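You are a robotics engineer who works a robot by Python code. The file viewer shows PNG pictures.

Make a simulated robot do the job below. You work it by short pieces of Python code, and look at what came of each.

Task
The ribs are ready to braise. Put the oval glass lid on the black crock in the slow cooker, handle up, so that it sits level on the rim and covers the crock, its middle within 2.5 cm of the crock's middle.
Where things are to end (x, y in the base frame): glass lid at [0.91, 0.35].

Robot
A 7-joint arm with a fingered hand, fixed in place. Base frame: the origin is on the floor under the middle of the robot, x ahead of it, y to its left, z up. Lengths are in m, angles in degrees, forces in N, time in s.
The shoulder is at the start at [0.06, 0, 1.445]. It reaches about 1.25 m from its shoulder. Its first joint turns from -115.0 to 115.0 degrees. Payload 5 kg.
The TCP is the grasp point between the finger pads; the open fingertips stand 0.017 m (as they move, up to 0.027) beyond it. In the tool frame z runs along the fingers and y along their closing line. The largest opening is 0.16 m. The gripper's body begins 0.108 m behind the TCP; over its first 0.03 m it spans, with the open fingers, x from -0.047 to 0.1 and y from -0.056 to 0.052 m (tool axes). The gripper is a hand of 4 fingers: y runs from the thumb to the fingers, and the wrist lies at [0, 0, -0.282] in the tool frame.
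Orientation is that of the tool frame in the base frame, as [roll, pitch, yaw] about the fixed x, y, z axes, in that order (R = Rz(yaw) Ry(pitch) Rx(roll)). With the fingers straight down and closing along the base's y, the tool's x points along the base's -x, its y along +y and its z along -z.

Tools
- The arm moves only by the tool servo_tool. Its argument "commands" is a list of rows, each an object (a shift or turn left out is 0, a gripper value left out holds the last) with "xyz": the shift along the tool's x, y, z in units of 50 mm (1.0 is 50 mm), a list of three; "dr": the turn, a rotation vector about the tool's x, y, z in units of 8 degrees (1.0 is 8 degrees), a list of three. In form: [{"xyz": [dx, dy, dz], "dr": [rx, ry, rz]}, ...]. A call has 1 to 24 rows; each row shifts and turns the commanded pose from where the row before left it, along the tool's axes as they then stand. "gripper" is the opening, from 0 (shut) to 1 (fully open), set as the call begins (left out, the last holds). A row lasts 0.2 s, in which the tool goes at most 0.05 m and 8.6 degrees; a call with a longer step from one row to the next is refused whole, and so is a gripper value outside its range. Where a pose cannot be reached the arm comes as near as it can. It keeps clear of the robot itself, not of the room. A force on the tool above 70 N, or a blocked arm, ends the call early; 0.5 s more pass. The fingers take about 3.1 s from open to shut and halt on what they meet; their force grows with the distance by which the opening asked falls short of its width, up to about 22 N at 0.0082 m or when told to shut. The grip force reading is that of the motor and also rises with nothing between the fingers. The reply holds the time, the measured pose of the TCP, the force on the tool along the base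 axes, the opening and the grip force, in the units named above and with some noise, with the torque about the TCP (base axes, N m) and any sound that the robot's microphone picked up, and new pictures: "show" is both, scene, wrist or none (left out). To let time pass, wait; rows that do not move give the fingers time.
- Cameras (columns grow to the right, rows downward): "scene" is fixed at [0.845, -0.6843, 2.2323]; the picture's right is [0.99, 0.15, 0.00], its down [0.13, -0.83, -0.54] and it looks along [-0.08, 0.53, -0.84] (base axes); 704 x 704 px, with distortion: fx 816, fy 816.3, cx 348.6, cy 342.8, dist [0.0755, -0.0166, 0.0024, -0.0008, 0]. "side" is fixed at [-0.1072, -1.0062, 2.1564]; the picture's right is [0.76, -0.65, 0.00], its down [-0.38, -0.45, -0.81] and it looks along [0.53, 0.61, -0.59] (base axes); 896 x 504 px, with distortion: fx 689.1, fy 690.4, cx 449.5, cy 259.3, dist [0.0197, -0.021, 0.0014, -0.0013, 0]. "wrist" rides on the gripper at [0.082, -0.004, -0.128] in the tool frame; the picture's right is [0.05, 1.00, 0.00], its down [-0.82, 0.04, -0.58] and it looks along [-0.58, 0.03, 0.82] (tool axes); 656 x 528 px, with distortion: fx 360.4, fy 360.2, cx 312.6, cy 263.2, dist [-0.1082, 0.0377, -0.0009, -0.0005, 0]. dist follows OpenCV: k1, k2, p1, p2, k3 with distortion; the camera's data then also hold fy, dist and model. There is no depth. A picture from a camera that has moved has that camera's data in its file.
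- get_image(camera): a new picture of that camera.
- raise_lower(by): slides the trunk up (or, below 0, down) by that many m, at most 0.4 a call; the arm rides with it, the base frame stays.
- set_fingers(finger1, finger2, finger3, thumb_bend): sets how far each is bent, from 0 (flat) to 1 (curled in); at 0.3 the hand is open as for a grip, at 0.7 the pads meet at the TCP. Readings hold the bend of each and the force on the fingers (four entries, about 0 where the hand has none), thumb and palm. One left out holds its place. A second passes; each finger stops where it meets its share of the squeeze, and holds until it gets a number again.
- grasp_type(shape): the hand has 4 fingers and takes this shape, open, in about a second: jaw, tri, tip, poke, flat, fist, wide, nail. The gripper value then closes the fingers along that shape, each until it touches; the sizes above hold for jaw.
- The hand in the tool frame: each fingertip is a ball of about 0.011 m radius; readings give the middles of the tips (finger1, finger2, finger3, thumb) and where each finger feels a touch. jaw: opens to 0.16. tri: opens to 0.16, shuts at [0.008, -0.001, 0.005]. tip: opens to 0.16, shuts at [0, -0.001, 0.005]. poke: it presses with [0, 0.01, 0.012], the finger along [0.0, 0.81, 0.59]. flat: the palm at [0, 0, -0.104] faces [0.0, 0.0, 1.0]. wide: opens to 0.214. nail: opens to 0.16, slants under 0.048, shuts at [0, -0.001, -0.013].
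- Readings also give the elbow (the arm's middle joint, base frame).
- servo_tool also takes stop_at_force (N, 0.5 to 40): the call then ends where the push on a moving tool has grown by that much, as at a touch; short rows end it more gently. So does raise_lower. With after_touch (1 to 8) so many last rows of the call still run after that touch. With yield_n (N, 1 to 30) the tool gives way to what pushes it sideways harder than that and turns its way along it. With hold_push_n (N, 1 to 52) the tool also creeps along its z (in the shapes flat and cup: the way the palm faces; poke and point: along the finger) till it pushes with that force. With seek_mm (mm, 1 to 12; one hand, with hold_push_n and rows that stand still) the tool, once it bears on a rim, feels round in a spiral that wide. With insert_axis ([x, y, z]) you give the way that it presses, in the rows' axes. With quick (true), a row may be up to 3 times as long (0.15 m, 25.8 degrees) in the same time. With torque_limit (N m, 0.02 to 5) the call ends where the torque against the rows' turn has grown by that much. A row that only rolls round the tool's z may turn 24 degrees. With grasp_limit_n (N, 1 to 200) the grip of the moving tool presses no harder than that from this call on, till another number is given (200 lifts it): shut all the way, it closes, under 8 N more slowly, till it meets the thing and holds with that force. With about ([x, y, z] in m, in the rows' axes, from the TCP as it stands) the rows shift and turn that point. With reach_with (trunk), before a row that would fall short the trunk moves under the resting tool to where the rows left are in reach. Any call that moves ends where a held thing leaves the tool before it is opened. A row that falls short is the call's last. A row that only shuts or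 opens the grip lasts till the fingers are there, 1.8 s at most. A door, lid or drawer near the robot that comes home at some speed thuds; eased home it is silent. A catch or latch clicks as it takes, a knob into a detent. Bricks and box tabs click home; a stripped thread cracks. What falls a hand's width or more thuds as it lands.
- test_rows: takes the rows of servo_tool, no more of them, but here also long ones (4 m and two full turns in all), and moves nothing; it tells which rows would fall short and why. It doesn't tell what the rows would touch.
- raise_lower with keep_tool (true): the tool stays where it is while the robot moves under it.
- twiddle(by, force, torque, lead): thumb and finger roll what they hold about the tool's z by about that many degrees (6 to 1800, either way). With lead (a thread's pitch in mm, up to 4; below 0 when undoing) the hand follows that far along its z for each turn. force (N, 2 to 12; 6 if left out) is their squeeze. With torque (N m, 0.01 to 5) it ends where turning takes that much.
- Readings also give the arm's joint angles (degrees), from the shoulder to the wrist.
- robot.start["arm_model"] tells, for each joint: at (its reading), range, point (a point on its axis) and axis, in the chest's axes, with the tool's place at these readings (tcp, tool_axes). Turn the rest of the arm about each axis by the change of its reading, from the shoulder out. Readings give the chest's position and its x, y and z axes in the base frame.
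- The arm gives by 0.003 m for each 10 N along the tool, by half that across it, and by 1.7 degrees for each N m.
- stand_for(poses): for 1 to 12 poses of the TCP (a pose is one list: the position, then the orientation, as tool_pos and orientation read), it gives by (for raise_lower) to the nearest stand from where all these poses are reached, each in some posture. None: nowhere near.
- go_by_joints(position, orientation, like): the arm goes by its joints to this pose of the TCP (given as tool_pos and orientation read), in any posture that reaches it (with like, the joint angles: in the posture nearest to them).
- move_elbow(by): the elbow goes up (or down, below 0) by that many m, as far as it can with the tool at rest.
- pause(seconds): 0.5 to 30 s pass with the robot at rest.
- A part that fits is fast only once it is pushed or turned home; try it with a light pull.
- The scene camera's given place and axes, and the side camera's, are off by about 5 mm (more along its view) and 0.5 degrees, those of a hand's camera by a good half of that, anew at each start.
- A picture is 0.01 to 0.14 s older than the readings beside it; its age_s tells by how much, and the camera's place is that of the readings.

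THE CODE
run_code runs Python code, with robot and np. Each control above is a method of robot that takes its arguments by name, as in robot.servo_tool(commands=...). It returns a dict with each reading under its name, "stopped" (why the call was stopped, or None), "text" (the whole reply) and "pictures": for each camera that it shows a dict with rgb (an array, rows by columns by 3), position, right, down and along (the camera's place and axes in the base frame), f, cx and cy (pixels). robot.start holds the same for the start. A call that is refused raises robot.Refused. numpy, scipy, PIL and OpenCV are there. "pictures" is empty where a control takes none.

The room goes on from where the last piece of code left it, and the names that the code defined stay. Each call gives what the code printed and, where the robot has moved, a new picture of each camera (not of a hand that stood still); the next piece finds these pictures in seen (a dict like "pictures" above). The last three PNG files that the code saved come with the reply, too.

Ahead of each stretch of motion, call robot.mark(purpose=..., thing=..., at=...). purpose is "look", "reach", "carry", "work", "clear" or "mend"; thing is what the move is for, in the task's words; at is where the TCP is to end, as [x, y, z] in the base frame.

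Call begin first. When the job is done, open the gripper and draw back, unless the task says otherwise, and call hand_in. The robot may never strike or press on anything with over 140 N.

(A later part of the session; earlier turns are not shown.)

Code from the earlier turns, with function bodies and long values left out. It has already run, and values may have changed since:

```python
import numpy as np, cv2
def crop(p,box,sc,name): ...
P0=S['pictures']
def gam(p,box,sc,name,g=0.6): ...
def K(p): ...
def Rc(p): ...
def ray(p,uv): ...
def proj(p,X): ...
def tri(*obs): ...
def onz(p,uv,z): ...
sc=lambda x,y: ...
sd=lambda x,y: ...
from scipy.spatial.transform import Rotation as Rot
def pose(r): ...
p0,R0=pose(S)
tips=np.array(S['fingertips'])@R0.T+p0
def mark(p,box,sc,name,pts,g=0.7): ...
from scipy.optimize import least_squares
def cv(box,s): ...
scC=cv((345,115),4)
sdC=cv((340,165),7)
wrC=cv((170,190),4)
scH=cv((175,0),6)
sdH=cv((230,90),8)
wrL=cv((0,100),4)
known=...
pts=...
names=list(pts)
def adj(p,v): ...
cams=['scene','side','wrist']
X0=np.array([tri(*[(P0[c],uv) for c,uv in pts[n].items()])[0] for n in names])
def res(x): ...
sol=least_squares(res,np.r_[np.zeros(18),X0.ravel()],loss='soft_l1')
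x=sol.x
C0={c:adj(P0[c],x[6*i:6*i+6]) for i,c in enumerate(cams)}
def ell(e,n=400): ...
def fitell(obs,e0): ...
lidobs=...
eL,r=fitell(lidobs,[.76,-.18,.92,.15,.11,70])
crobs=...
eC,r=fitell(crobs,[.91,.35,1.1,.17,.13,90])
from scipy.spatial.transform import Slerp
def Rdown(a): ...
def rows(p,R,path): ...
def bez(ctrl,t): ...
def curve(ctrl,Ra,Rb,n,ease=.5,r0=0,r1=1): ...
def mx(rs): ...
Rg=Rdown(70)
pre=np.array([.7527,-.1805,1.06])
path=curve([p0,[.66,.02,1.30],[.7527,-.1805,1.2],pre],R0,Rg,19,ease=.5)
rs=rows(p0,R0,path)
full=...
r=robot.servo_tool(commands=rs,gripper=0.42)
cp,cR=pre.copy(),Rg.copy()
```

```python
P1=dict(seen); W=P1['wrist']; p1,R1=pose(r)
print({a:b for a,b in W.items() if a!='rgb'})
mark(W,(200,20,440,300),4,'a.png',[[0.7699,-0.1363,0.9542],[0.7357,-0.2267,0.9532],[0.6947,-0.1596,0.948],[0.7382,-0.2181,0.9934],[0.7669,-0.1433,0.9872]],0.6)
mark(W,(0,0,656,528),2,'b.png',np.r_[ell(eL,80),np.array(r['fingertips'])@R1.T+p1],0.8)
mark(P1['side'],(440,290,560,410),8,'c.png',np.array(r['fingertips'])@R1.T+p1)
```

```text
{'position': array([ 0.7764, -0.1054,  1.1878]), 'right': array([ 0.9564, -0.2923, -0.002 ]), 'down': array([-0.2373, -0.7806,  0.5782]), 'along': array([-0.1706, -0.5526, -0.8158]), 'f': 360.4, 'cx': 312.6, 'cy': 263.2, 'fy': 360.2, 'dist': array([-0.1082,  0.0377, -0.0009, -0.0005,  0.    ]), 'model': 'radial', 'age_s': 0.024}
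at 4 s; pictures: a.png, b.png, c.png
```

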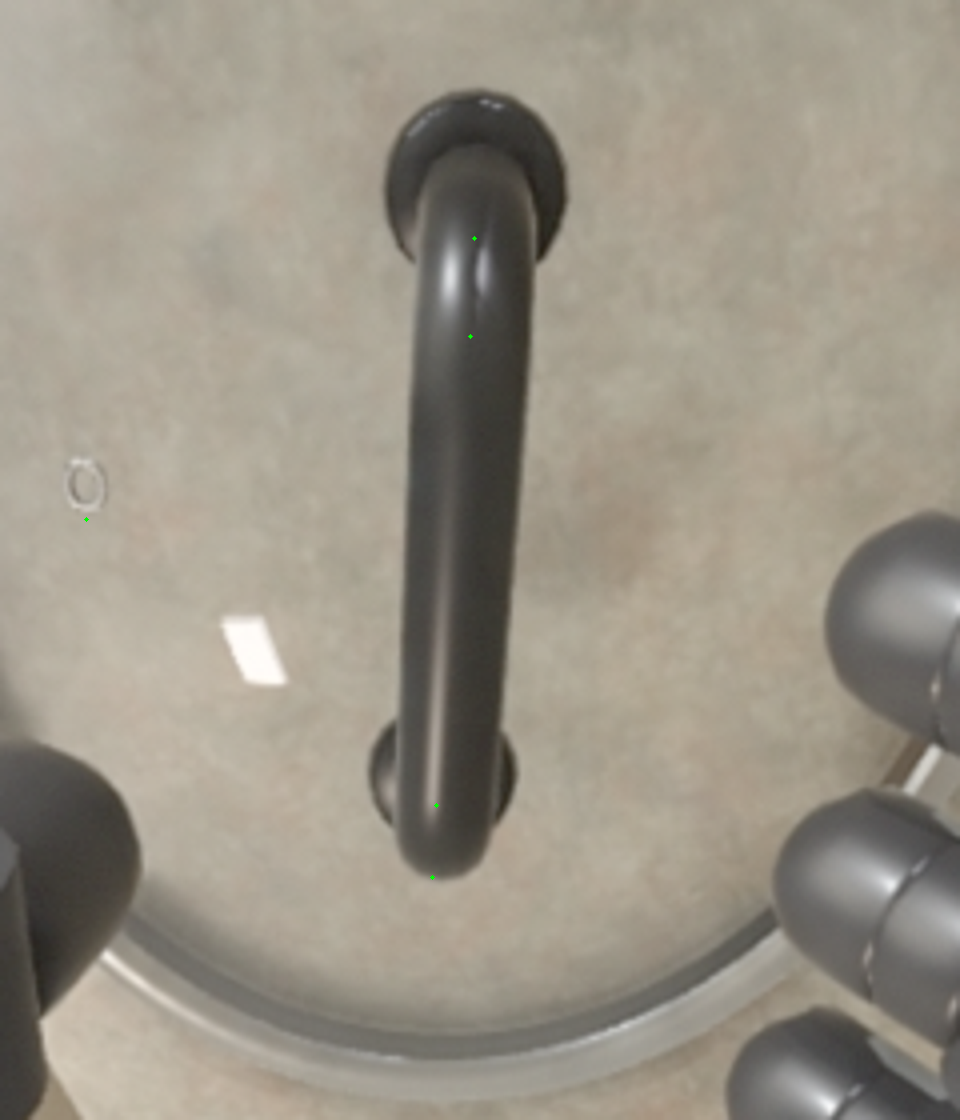

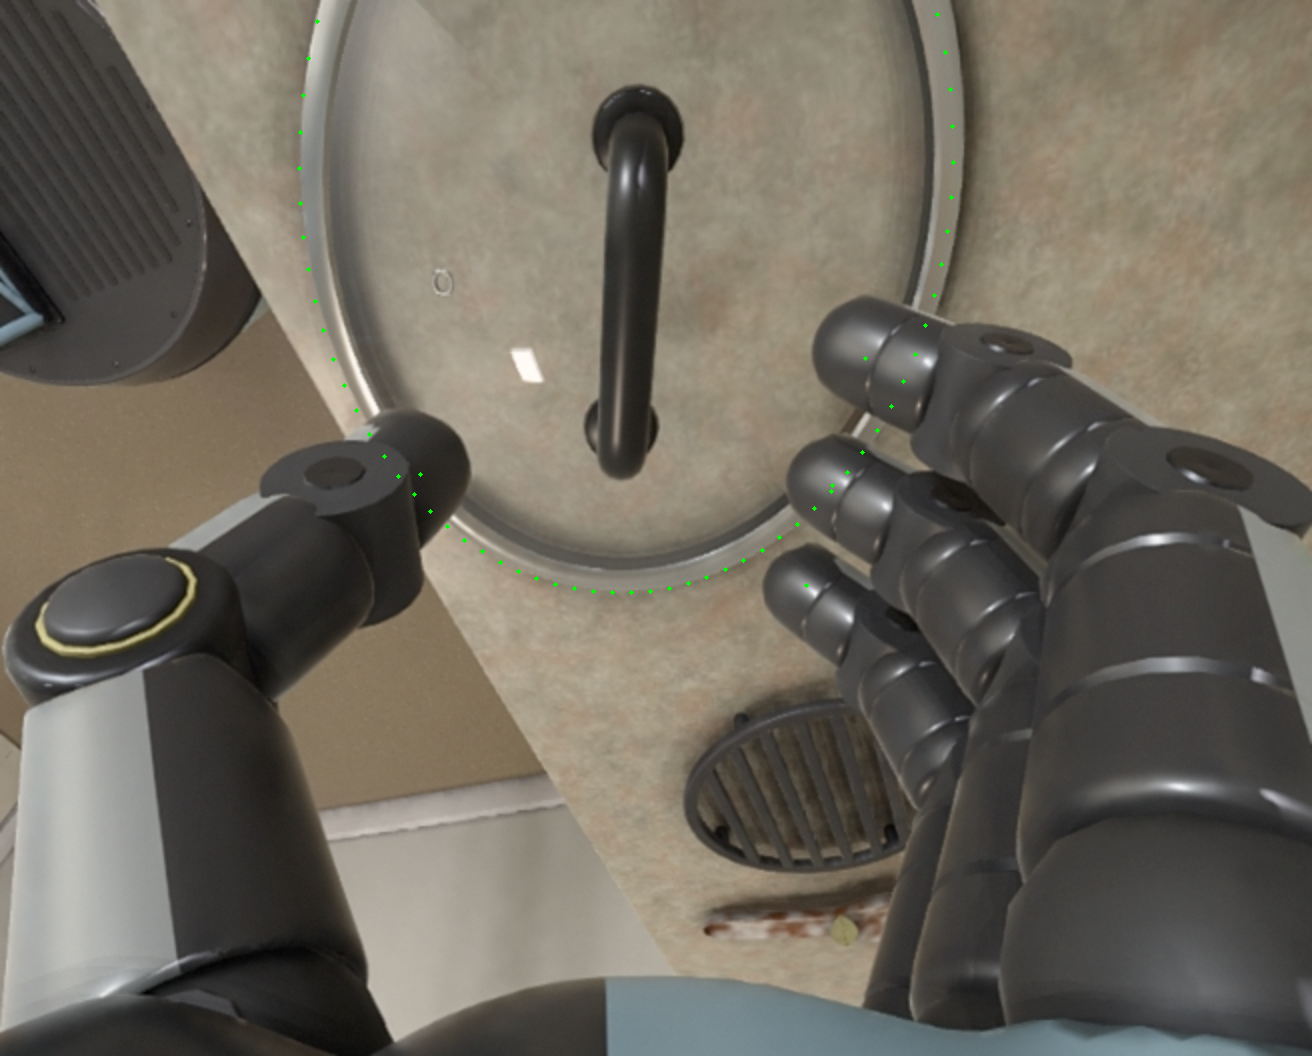

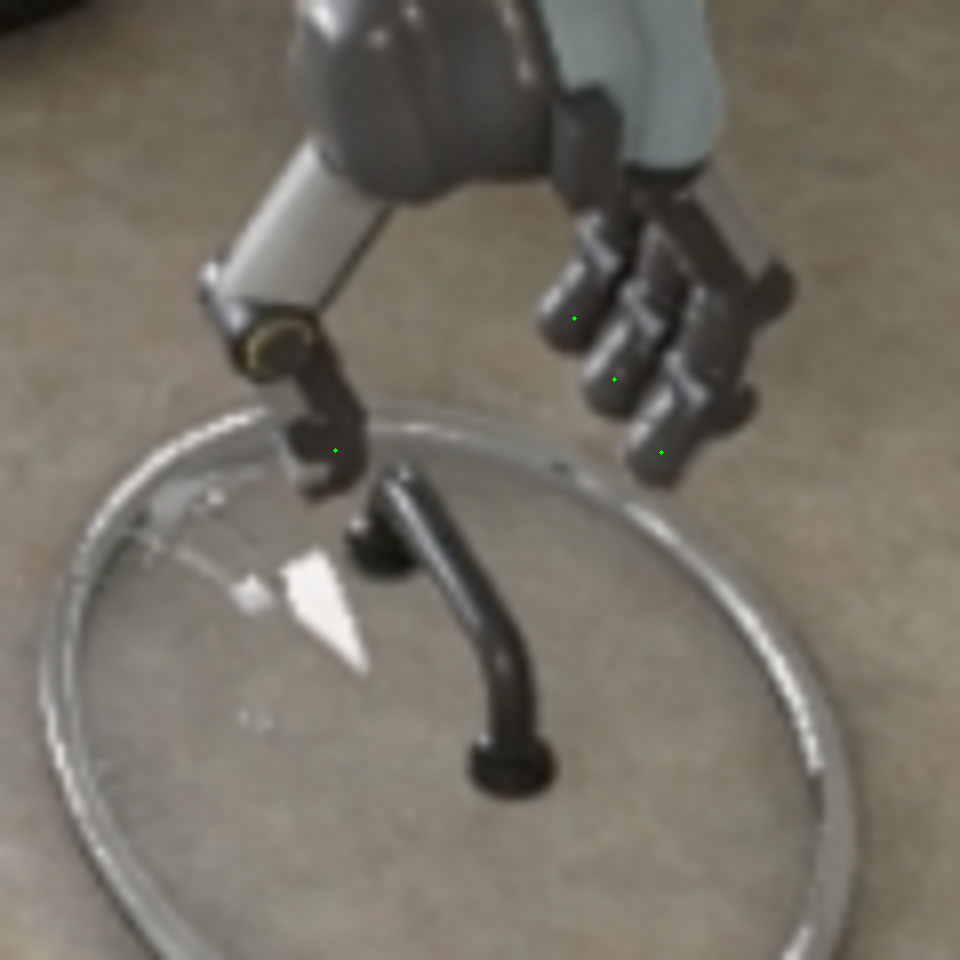

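```python
wA=cv((200,20),4); wB=cv((0,0),2); sdG=cv((440,290),8)
tips1=np.array(r['fingertips'])@R1.T+p1
pts['ffar']['w1']=wA(476,187); pts['fnear']['w1']=wA(443,772); pts['vent']['w1']=wA(86,485)
known2=known+[('side',tips1[0],sdG(570,321)),('side',tips1[1],sdG(611,387)),('side',tips1[2],sdG(654,459))]
def adjw(p,v):
    B=Rc(p).T; return adj(p,np.r_[B@v[:3],B@v[3:]])
def mk(x): return {'scene':adj(P0['scene'],x[:6]),'side':adj(P0['side'],x[6:12]),'wrist':adjw(P0['wrist'],x[12:18]),'w1':adjw(W,x[12:18])}
def res2(x):
    C=mk(x);X=x[18:].reshape(-1,3); rr=[]
    for i in range(3):
        s=.6 if i==2 else 1
        rr+=list(x[6*i:6*i+3]/(.004*s))+list(x[6*i+3:6*i+6]/(np.radians(.4)*s))
    for c,Xk,uv in known2: rr+=list((proj(C[c],Xk)[0]-uv)/.8)
    for n,Xk in zip(names,X):
        for c,uv in pts[n].items(): rr+=list((proj(C[c],Xk)[0]-uv)/(1.5 if n[0]=='e' or c=='w1' else .7))
    return np.array(rr)
sol=least_squares(res2,np.r_[np.zeros(18),X0.ravel()],loss='soft_l1');x=sol.x;C1=mk(x);xc=x[:18].copy()
print(x[:18].reshape(3,6)); print(np.round(sol.fun,1))
XX=dict(zip(names,x[18:].reshape(-1,3)))
for n in names: print(n,XX[n])
print('top near',tri((C1['scene'],sc(412,505)),(C1['side'],sd(585,370))))
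print('top far',tri((C1['scene'],sc(535,305)),(C1['side'],sd(482,207))))
# bar height: side ray through the bar's middle meets the vertical plane of the feet
mid=(XX['ffar']+XX['fnear'])/2; u=XX['ffar']-XX['fnear'];u[2]=0;u/=np.linalg.norm(u);nv=np.array([u[1],-u[0],0])
print('mid',mid,np.degrees(np.arctan2(u[1],u[0])))
for q in [(510,248),(535,290),(560,330)]:
    o,d=ray(C1['side'],sd(*q));X=o+d*((mid-o)@nv)/(d@nv);print(X,(X-mid)@u)
lidobs2=[(C1['scene'],lidobs[0][1]),(C1['side'],lidobs[1][1]),(C1['wrist'],lidobs[2][1]),(C1['w1'],[wB(*q) for q in [(320,10),(302,130),(310,260),(345,380),(470,535),(540,578),(620,590),(700,580),(780,535),(945,280),(963,130),(950,20)]])]
eL,rr=fitell(lidobs2,eL);print('lid',eL,rr)
crobs2=[(C1[c],o[1]) for c,o in zip(['scene','wrist','side'],crobs)]
eC,rr=fitell(crobs2,eC);print('crock',eC)
```

```text
[[-0.003   0.0047 -0.0047  0.0043  0.0031 -0.003 ]
 [ 0.0015  0.0001 -0.0025 -0.0015 -0.0032  0.0024]
 [ 0.0012  0.0001  0.0026  0.0009  0.0005 -0.0057]]
[-0.8  1.2 -1.2  0.6  0.4 -0.4  0.4  0.  -0.6 -0.2 -0.5  0.3  0.5  0.1  1.1  0.2  0.1 -1.4 -0.5 -0.3 -0.4  0.8  0.8  0.6  0.5  0.2  0.2  0.8 -0.1
  0.1 -0.3 -0.5  0.2 -0.5  0.  -0.8 -0.5  0.5  0.2  0.   0.4  0.5  0.3 -0.3  0.1  0.4 -0.2  0.2 -0.3 -0.3  0.3  0.6 -0.1  0.3  0.  -0.2 -0.2  1.
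  0.2  0.  -0.4 -2.7  0.2  0.6 -0.8 -0.8 -0.  -0.   1.2 -0.4  0.3 -0.8 -0.3 -1.6  0.1  0.3 -0.4 -0.4 -0.1 -0.3  0.4  0.4 -0.  -0.2  0.1  0.7 -0.
  0.2 -0.9 -0.   1.   0.8  0.5  0.8  0.3  0.1 -0.7 -0.7 -0.3 -0.2  0.2  0.1 -1.1  0.1 -0.2  0.1]
ffar [ 0.7726 -0.1314  0.9534]
fnear [ 0.7394 -0.2221  0.9515]
vent [ 0.6978 -0.1557  0.947 ]
knob [0.991  0.0677 1.0668]
l1 [0.6988 0.3668 1.0494]
l2 [0.7008 0.3395 1.0512]
l3 [1.1133 0.3694 1.046 ]
l4 [1.1147 0.345  1.0456]
e1 [0.8697 0.1557 1.1052]
e2 [0.9442 0.1557 1.1072]
e3 [0.8693 0.5511 1.1067]
e4 [0.9454 0.5528 1.1048]
top near (array([ 0.7414, -0.214 ,  0.9928]), [0.0001, 0.0001])
top far (array([ 0.7699, -0.1393,  0.9868]), [0.0006, 0.0006])
mid [ 0.756  -0.1768  0.9525] 69.8850846144802
[ 0.7619 -0.1606  0.9898] 0.017195637191607778
[ 0.7555 -0.1783  0.9896] -0.001600079845771313
[ 0.7492 -0.1955  0.9902] -0.019992069541629322
lid [ 0.7557 -0.1759  0.9169  0.1542  0.1189 70.9588] [-0.7 -0.3  0.4 -0.3  1.2  1.4  0.2  0.4 -0.8 -0.5 -0.1 -1.   0.2  1.   0.7 -0.7  1.5 -1.  -2.6 -0.2 -0.2 -1.2 -1.1 -0.7 -0.8  1.  -0.2 -1.9 -1.4
 -1.2  2.1  0.4  2.7  2.6  1.   0.4 -2.  -1.3 -0.6  0.6 -0.6  3.   1.7  2.9  0.2  0.6  0.1 -1. ]
crock [ 0.9074  0.3554  1.1039  0.1793  0.1395 89.6746]
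at 4 s; pictures: none, as the robot has not moved
```

```python
def now(n=6):
    ps=[];Rs=[]
    for i in range(n):
        g=robot.get_image(camera='wrist'); w=g['pictures']['wrist']
        if 'tool_pos' in g: a,b=pose(g)
        else:
            b=Rc(w).T@(Rc(P0['wrist'])@R0); a=w['position']-b@(R0.T@(P0['wrist']['position']-p0))
        ps.append(a);Rs.append(b)
    return np.mean(ps,0),Rot.from_matrix(Rs).mean().as_matrix(),np.std(ps,0)
pn,Rn,sdv=now();print(pn,Rot.from_matrix(Rn).as_euler('xyz',degrees=True),sdv)
G=np.array([.7558,-.1768,.990])
robot.mark(purpose='reach',thing='glass lid',at=G.tolist())
path=curve([pn,G+[0,0,.04],G],cR,Rg,5,ease=.7)
r=robot.servo_tool(commands=rows(pn,cR,path));print(r['text'])
pa,Ra=pose(r)
if r['stopped'] is None and np.linalg.norm(pa-G)<.005 and np.linalg.norm(r['force'])<3:
    r=robot.servo_tool(commands=[{'xyz':[0,0,0]}],gripper=0.0);print(r['text'])
```

```text
[ 0.7516 -0.1845  1.0586] [179.9724  -0.0334  70.1676] [0. 0. 0.]
clock: 5.7
tool_pos: [0.7576, -0.1743, 0.9911]
orientation: [-179.8, 0.2, 70.2]
force: [-0.4, 0.7, -0.8]
wrist_torque: [0.01, -0.02, 0.0]
gripper_width: 0.0669
grasp_force: 0.1
shape: jaw
bend: [0.53, 0.53, 0.53, 0.53]
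finger forces: [0.0, 0.1, 0.0, 0.0, 0.1, 0.0]
fingertips: [[0.0299, 0.0441, 0.0058], [0.0006, 0.0435, 0.0053], [-0.0298, 0.0441, 0.0076], [-0.0002, -0.0458, 0.0035]]
joint angles: [1.2, 62.4, -18.4, 90.2, 31.0, 32.8, -17.0]
elbow: [0.5227, -0.0215, 1.6383]
joints allow a turn about the tool's z of: [210.0, -220.0]
trunk travel left (down, up): [-0.8, 0.19]
chest position: [0.0008, 0.0006, 1.4459]
chest axes: [[1.0, 0.0, -0.0002], [0.0, 1.0, 0.0], [0.0002, 0.0, 1.0]]
clock: 8.3
tool_pos: [0.7575, -0.1746, 0.991]
orientation: [-179.9, 0.0, 70.0]
force: [0.2, 0.6, 0.3]
mean force: [0.19, -0.02, 0.06]
wrist_torque: [0.01, -0.04, 0.0]
gripper_width: 0.0112
grasp_force: 22.5
shape: jaw
bend: [0.67, 0.68, 0.68, 0.67]
finger forces: [2.2, 2.0, 2.5, 0.0, 6.6, 0.0]
fingertips: [[0.0305, 0.0162, 0.0053], [-0.0003, 0.0143, 0.0069], [-0.0303, 0.0145, 0.0056], [0.0004, -0.0178, 0.0039]]
touch: [[0.0325, 0.007, 0.0046], [-0.0002, 0.0064, 0.0029], [-0.0302, 0.0062, 0.0029], [-0.0004, -0.0084, 0.0001]]
joint angles: [1.3, 62.4, -18.4, 90.2, 31.1, 32.7, -17.1]
elbow: [0.5212, -0.0243, 1.6387]
joints allow a turn about the tool's z of: [210.0, -220.0]
trunk travel left (down, up): [-0.8, 0.19]
chest position: [0.0008, 0.0006, 1.4458]
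chest axes: [[1.0, 0.0, -0.0002], [0.0, 1.0, 0.0], [0.0002, 0.0, 1.0]]
at 8 s; pictures: scene, wrist, side
```

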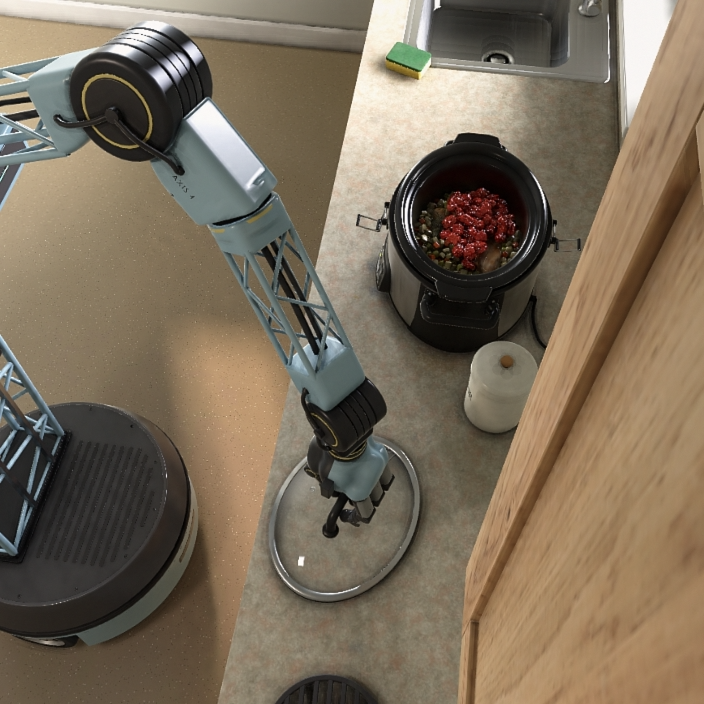

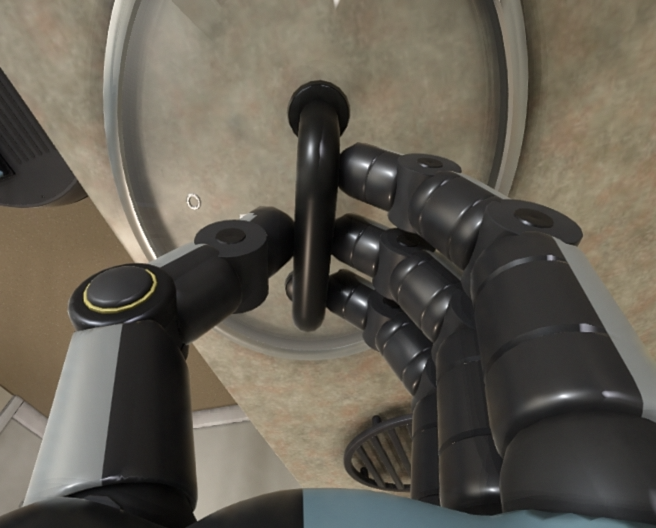

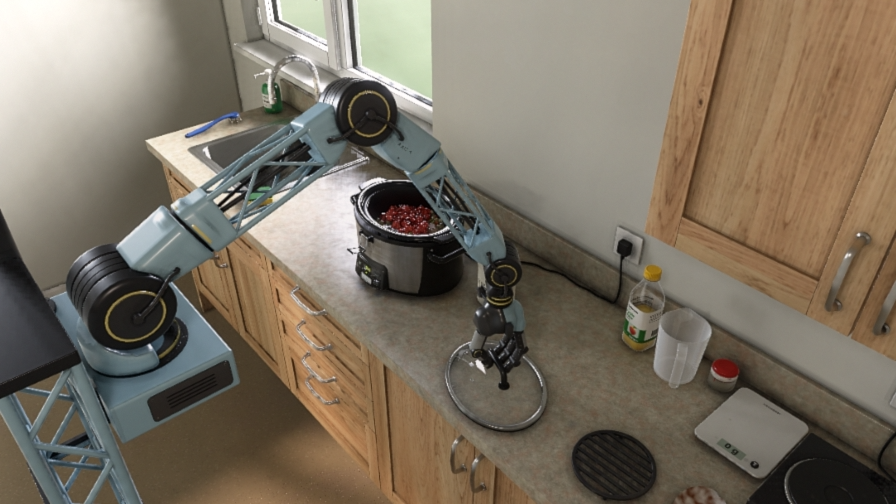

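```python
P2=dict(seen); p2,R2=pose(r)
robot.mark(purpose='carry',thing='glass lid',at=[.907,.353,1.17])
r=robot.servo_tool(commands=[{'xyz':[0,0,-d/.05]} for d in (.004,.008,.012,.012,.008)])
print(r['text'])
```

```text
clock: 10.0
tool_pos: [0.7575, -0.1753, 1.0369]
orientation: [-179.9, -0.1, 70.0]
force: [0.6, 0.0, -8.5]
wrist_torque: [0.01, 0.01, 0.01]
gripper_width: 0.0098
grasp_force: 22.4
shape: jaw
bend: [0.68, 0.68, 0.68, 0.67]
finger forces: [6.6, 6.3, 7.5, 0.1, 19.7, 0.0]
fingertips: [[0.0305, 0.0162, 0.0053], [-0.0003, 0.0143, 0.0069], [-0.0301, 0.0143, 0.0054], [0.0003, -0.017, 0.004]]
touch: [[0.0319, 0.0079, 0.0035], [0.0, 0.0074, 0.0015], [-0.0302, 0.0072, 0.0028], [-0.0007, -0.0079, 0.0011]]
joint angles: [0.4, 58.3, -19.6, 91.8, 29.6, 35.2, -16.1]
elbow: [0.5085, -0.0178, 1.6713]
joints allow a turn about the tool's z of: [210.0, -220.0]
trunk travel left (down, up): [-0.8, 0.19]
chest position: [0.0007, -0.0001, 1.4446]
chest axes: [[1.0, 0.0, -0.0005], [0.0, 1.0, 0.0001], [0.0005, -0.0001, 1.0]]
at 10 s; pictures: scene, wrist, side
```

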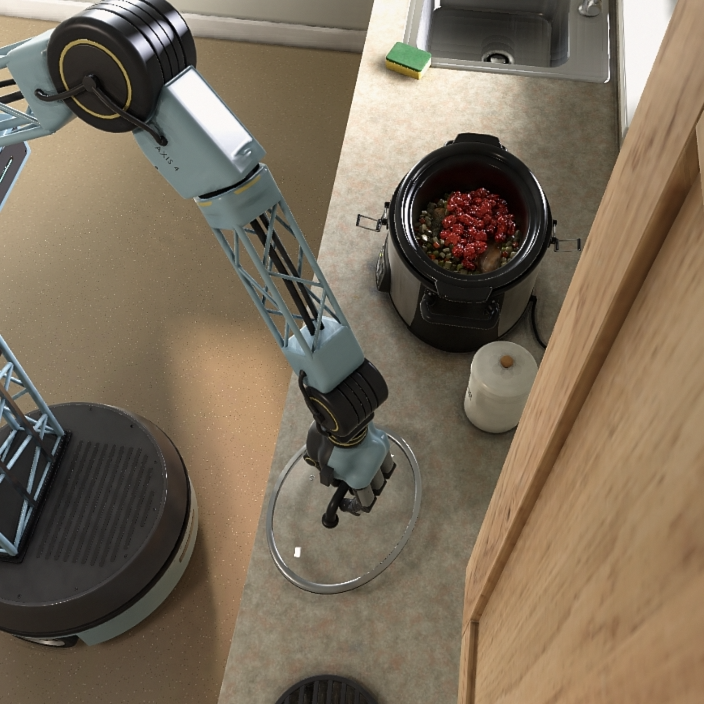

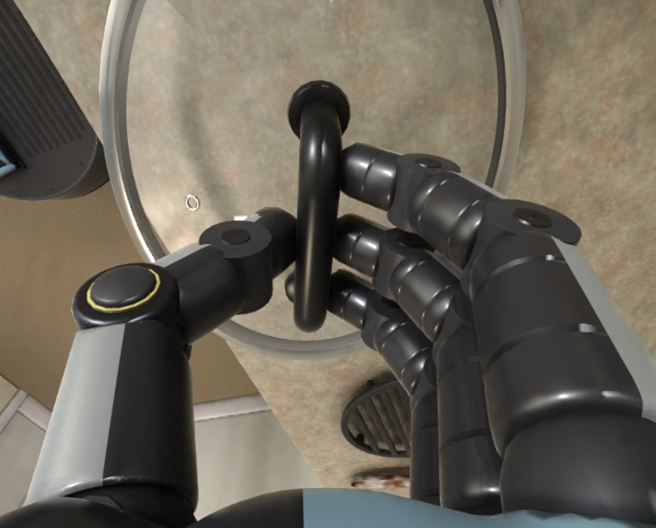

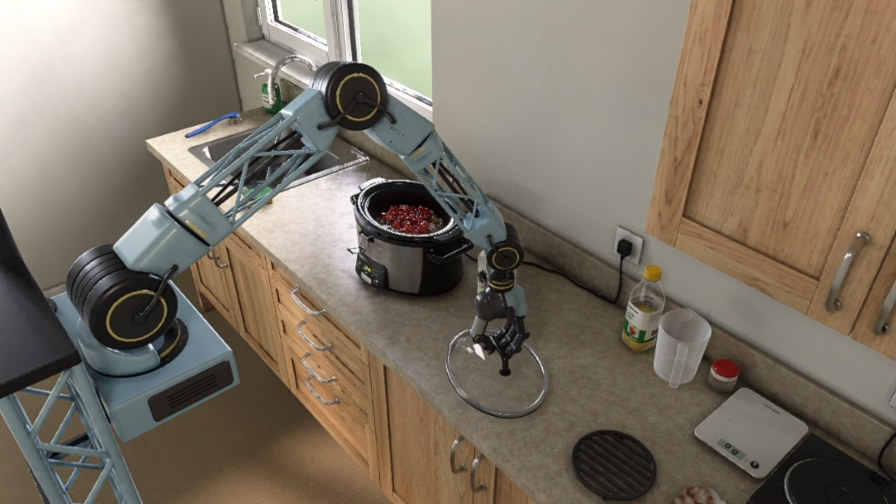

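```python
P3=dict(seen); p3,R3=pose(r)
ps=np.array([.7575,-.175,1.036]); Rp=Rdown(89.6); H=np.array([.908,.355,1.225])
path=curve([ps,[.7575,-.175,1.27],[.76,-.14,1.29],[.90,.33,1.29],H+[0,0,.05],H],Rg,Rp,24,ease=.8,r0=.1,r1=.9)
rs=rows(ps,Rg,path);print(mx(rs))
ok=True
for q,Q in path:
    lead=q[1]+.16; bot=q[2]-.085
    if lead>0.0 and bot<1.112+.025: ok=False
    print(q,round(lead,3),round(bot,3))
t=robot.test_rows(commands=rs)['text'];print(t,ok)
if ok and 'every row is in reach' in t:
    robot.mark(purpose='carry',thing='glass lid',at=[.908,.355,1.175])
    r=robot.servo_tool(commands=rs);print(r['text'])
```

```text
(np.float64(0.8427295164352475), np.float64(0.17829137731481712))
[ 0.7575 -0.175   1.045 ] -0.015 0.96
[ 0.7575 -0.1748  1.0595] -0.015 0.974
[ 0.7576 -0.1742  1.079 ] -0.014 0.994
[ 0.7579 -0.1726  1.103 ] -0.013 1.018
[ 0.7588 -0.1687  1.1307] -0.009 1.046
[ 0.7608 -0.1602  1.161 ] -0.0 1.076
[ 0.7649 -0.144   1.1912] 0.016 1.106
[ 0.7715 -0.1187  1.2174] 0.041 1.132
[ 0.7803 -0.0862  1.2371] 0.074 1.152
[ 0.7905 -0.0495  1.2513] 0.11 1.166
[ 0.8014 -0.0106  1.2612] 0.149 1.176
[0.8128 0.0294 1.2681] 0.189 1.183
[0.8243 0.0696 1.2727] 0.23 1.188
[0.8358 0.1096 1.2755] 0.27 1.191
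[0.8471 0.1486 1.2769] 0.309 1.192
[0.858  0.1861 1.2769] 0.346 1.192
[0.8684 0.2217 1.2758] 0.382 1.191
[0.8782 0.2548 1.2735] 0.415 1.189
[0.8871 0.2849 1.27  ] 0.445 1.185
[0.8949 0.3114 1.265 ] 0.471 1.18
[0.9015 0.3333 1.2577] 0.493 1.173
[0.9061 0.3487 1.2469] 0.509 1.162
[0.9078 0.3544 1.2339] 0.514 1.149
[0.908 0.355 1.225] 0.515 1.14
every row is in reach
fingertips at the last pose, as now bent (base frame): [[0.924, 0.386, 1.22], [0.923, 0.356, 1.22], [0.922, 0.326, 1.22], [0.891, 0.356, 1.222]] False
at 10 s; pictures: scene, wrist, side
```

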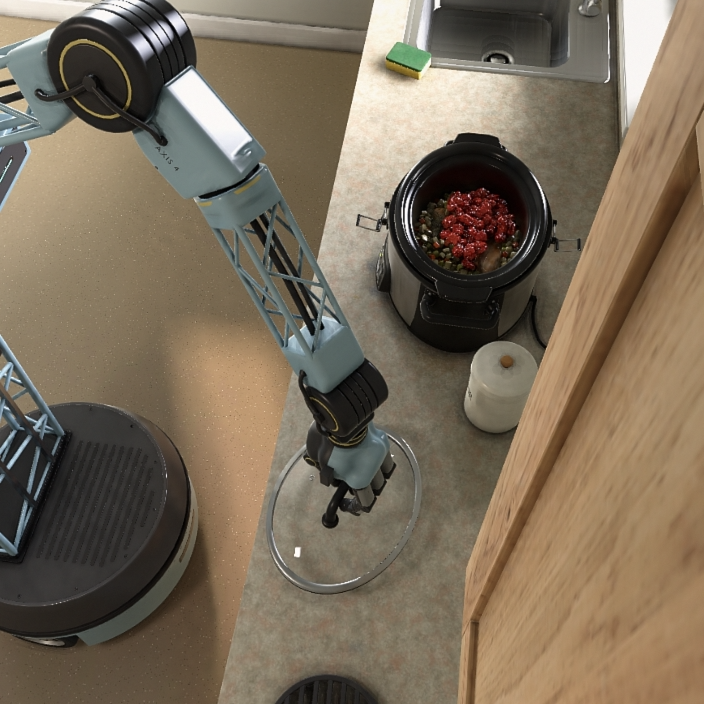

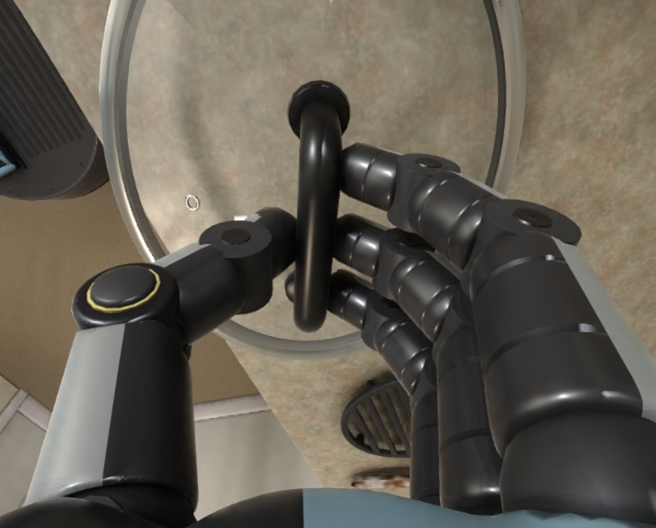

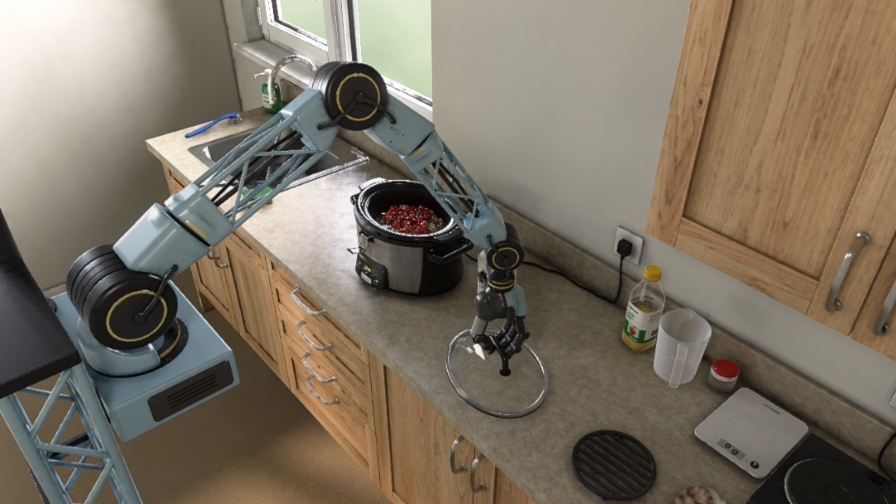

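```python
robot.mark(purpose='carry',thing='glass lid',at=[.908,.355,1.175])
r=robot.servo_tool(commands=rs);print(r['text'])
```

```text
clock: 15.9
tool_pos: [0.9088, 0.3562, 1.2231]
orientation: [-179.9, 0.1, 89.6]
force: [0.7, 0.3, -9.1]
wrist_torque: [0.06, 0.02, 0.02]
gripper_width: 0.0093
grasp_force: 21.8
shape: jaw
bend: [0.68, 0.68, 0.68, 0.67]
finger forces: [7.0, 6.2, 7.6, 0.1, 19.2, 0.1]
fingertips: [[0.0301, 0.015, 0.0054], [0.0003, 0.0147, 0.0062], [-0.0301, 0.0143, 0.0054], [0.0003, -0.017, 0.004]]
touch: [[0.0325, 0.0084, 0.0041], [0.0, 0.0067, 0.0016], [-0.0305, 0.0077, 0.0029], [0.0008, -0.0074, 0.0013]]
joint angles: [-30.0, 66.2, -20.3, 44.2, 19.4, 72.2, 15.6]
elbow: [0.4758, 0.2232, 1.6091]
joints allow a turn about the tool's z of: [170.0, -200.0]
trunk travel left (down, up): [-0.8, 0.19]
chest position: [0.0012, -0.0, 1.4451]
chest axes: [[1.0, 0.0, -0.0007], [0.0, 1.0, -0.0005], [0.0007, 0.0005, 1.0]]
at 16 s; pictures: scene, wrist, side
```

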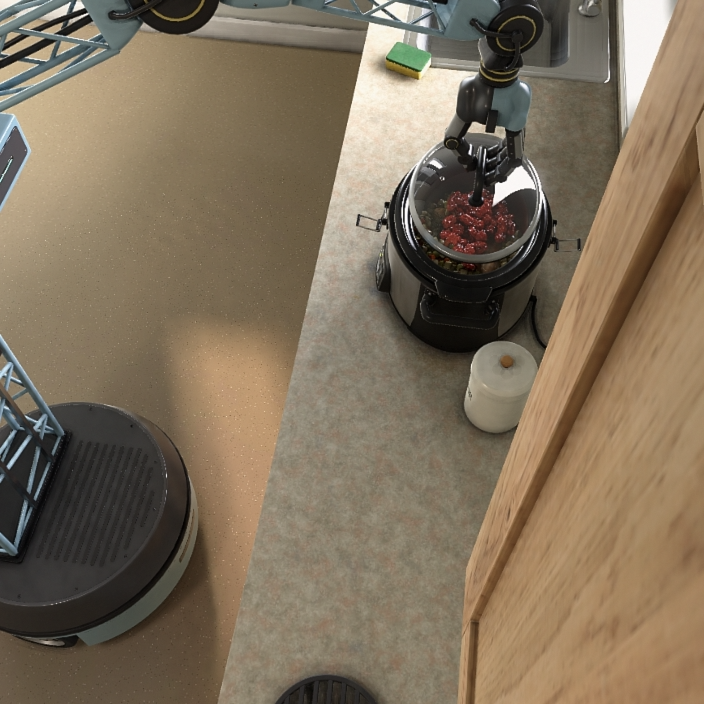

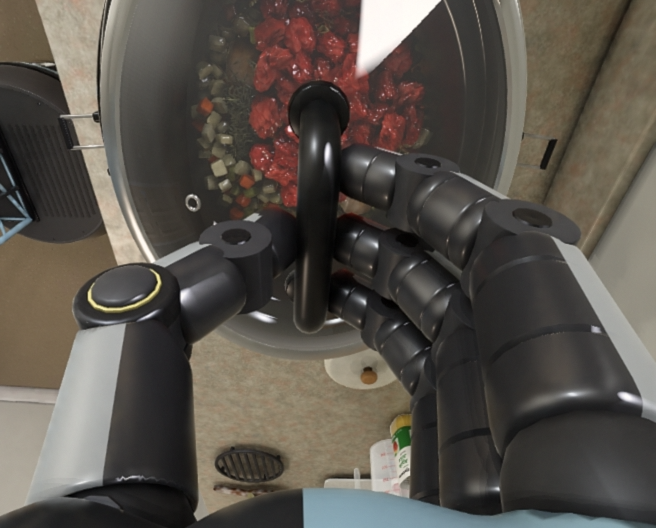

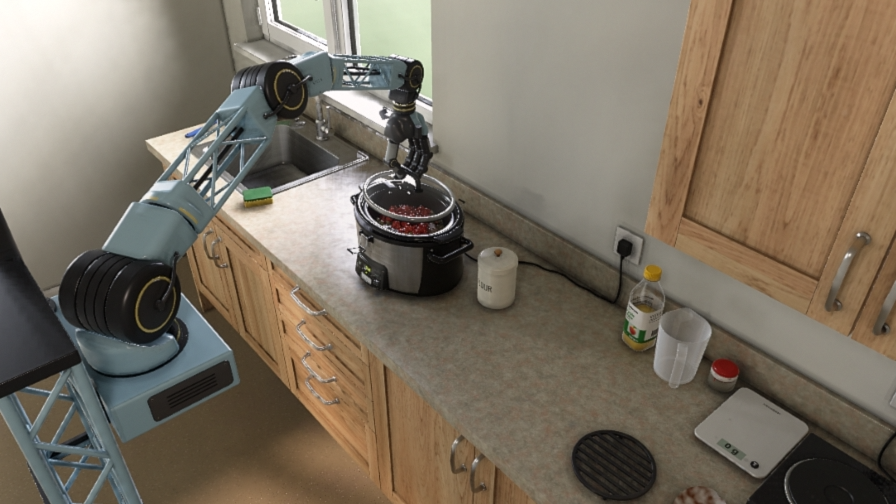

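```python
P4=dict(seen); p4,R4=pose(r)
A4={'scene':adj(P4['scene'],xc[:6]),'side':adj(P4['side'],xc[6:12]),'wrist':adjw(P4['wrist'],xc[12:18])}
eH=[.907,.3535,1.2231-.074,eL[3],eL[4],90]
pp=np.r_[ell(eH,48),ell(eC,48)]
mark(A4['scene'],(375,115,575,315),5,'a.png',pp,.7)
mark(A4['side'],(345,150,485,270),8,'b.png',pp,.7)
mark(A4['wrist'],(0,0,656,528),2,'c.png',np.r_[pp,[XX[k] for k in('l1','l2','l3','l4','knob')]],.7)
```

```text
at 16 s; pictures: a.png, b.png, c.png
```

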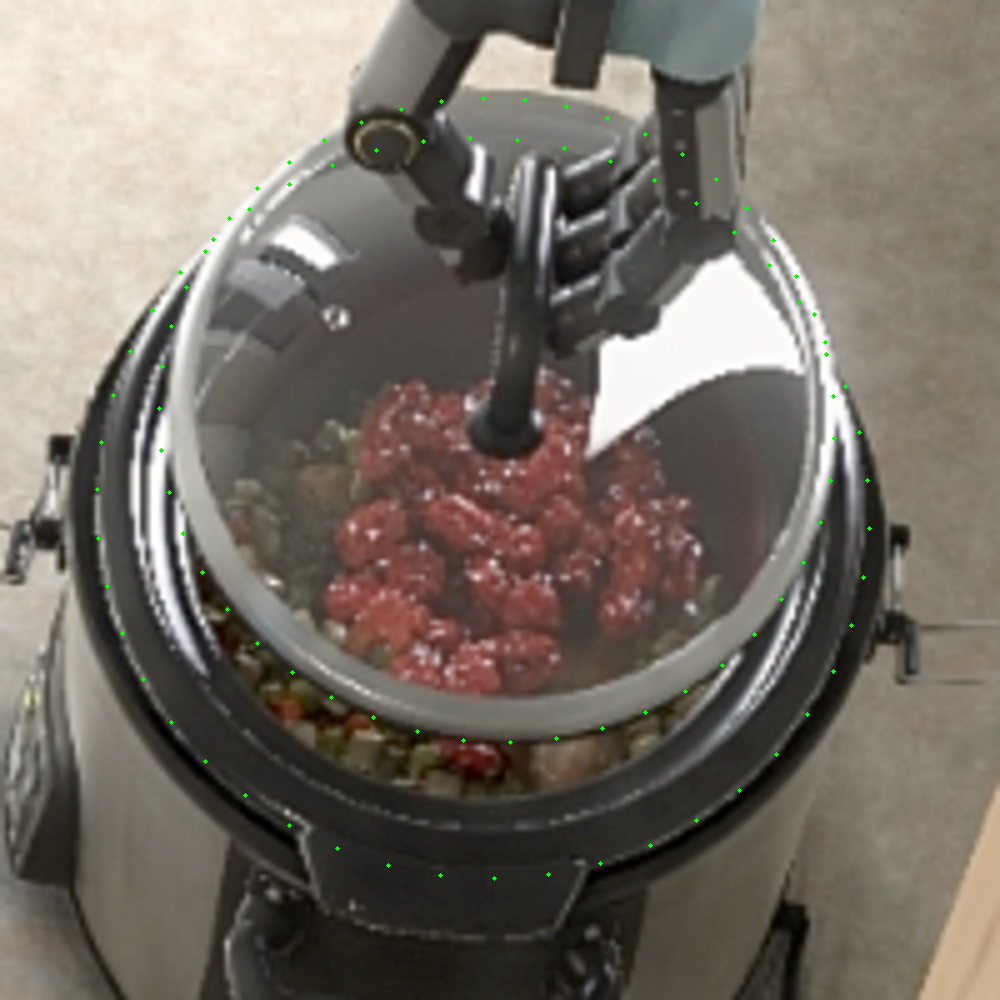

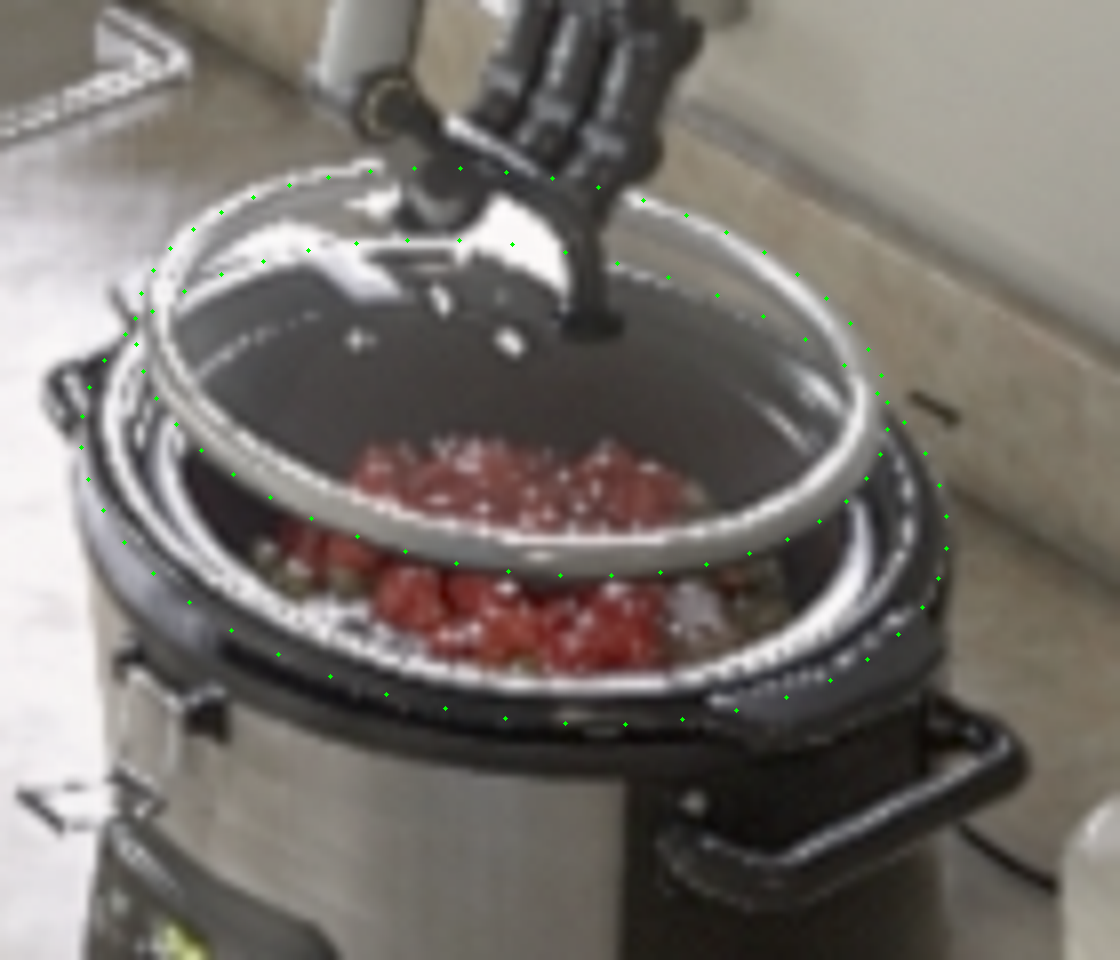

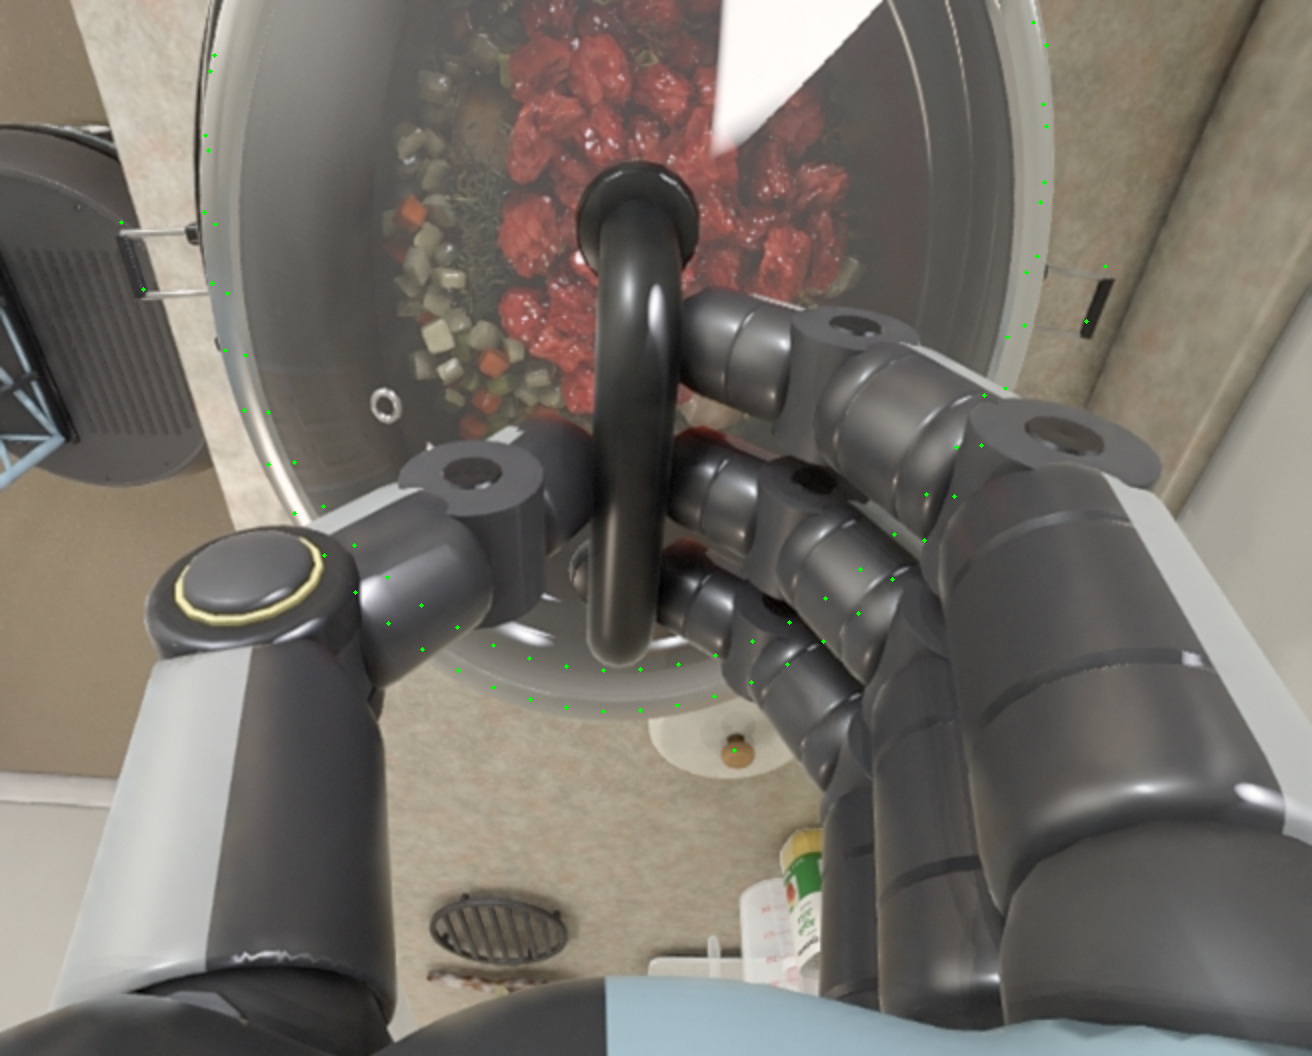

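```python
robot.mark(purpose='carry',thing='glass lid',at=[.9085,.354,1.175])
zs=[-.008,-.016,-.024,-.030]+list(-.030-.003*np.arange(1,13))
path=[(H+[0,-.002*min(1,-z/.02),z],Rp) for z in zs]
r=robot.servo_tool(commands=rows(H,Rp,path),stop_at_force=5);print(r['text'])
```

```text
clock: 19.0
tool_pos: [0.9077, 0.3534, 1.1817]
orientation: [-179.9, 0.2, 89.6]
force: [-1.0, 0.6, -5.9]
wrist_torque: [-0.03, -0.05, -0.03]
gripper_width: 0.0068
grasp_force: 21.9
shape: jaw
bend: [0.69, 0.7, 0.7, 0.68]
finger forces: [5.2, 4.2, 4.8, 0.0, 16.8, 0.0]
fingertips: [[0.03, 0.0134, 0.0042], [-0.001, 0.0107, 0.0049], [-0.0299, 0.0119, 0.006], [0.0005, -0.0137, 0.0023]]
touch: [[0.0314, 0.0066, 0.0044], [0.0005, 0.0058, 0.0025], [-0.03, 0.0058, 0.002], [0.0005, -0.0086, 0.0007]]
joint angles: [-30.5, 68.3, -21.4, 45.6, 21.2, 69.1, 14.7]
elbow: [0.4797, 0.228, 1.5924]
joints allow a turn about the tool's z of: [170.0, -200.0]
trunk travel left (down, up): [-0.799, 0.191]
chest position: [0.0019, 0.0012, 1.4429]
chest axes: [[1.0, 0.0001, -0.0005], [-0.0001, 1.0, -0.0004], [0.0005, 0.0004, 1.0]]
stopped in row 11: the force on the tool changed by as much as was asked; the commanded pose now lies on the row's line, as far along as the tool got
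at 19 s; pictures: scene, wrist, side
```

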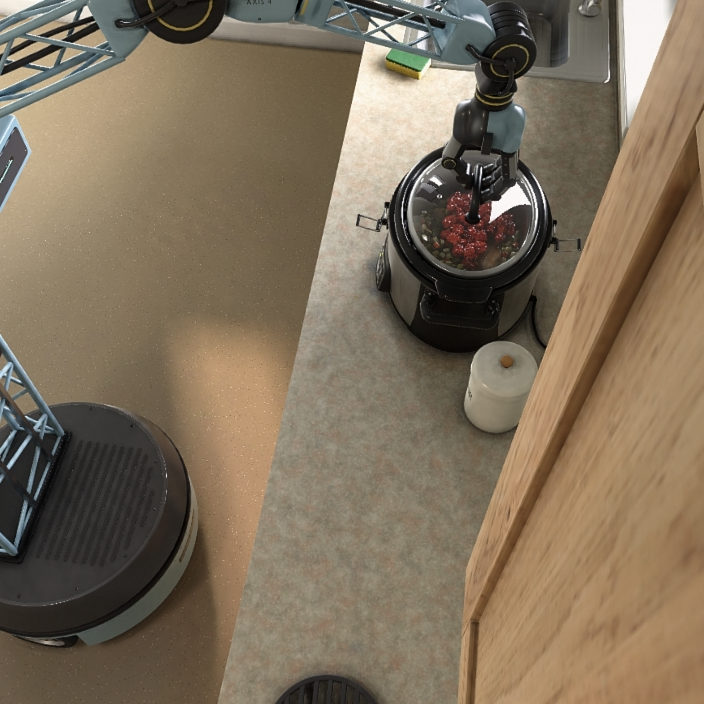

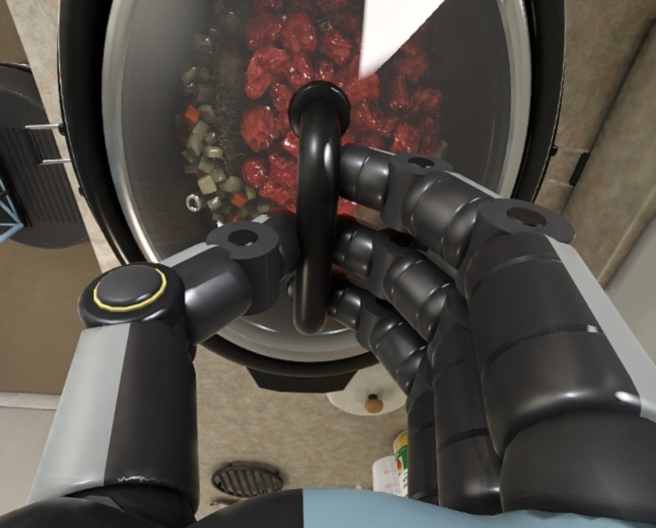

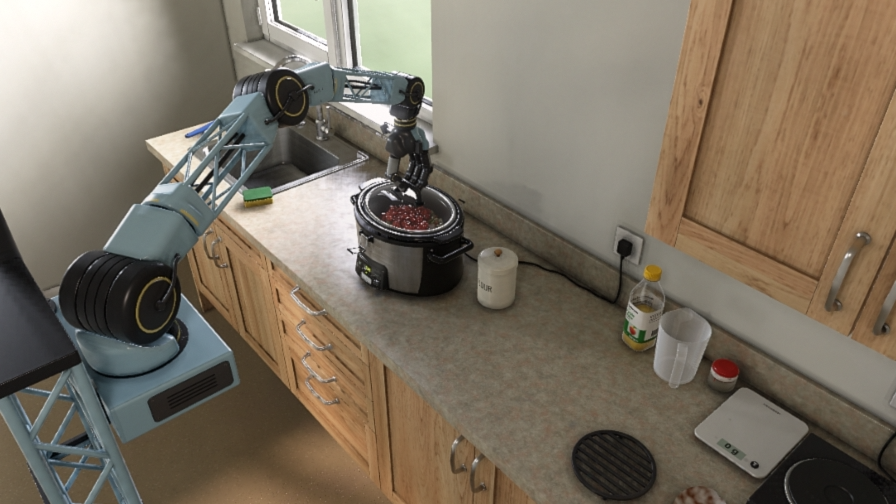

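```python
P5=dict(seen); p5,R5=pose(r)
gam(P5['scene'],(375,125,575,325),5,'a.png',.65)
gam(P5['side'],(345,160,485,270),8,'b.png',.7)
gam(P5['wrist'],(0,0,656,528),2,'c.png',.6)
```

```text
at 19 s; pictures: a.png, b.png, c.png
```

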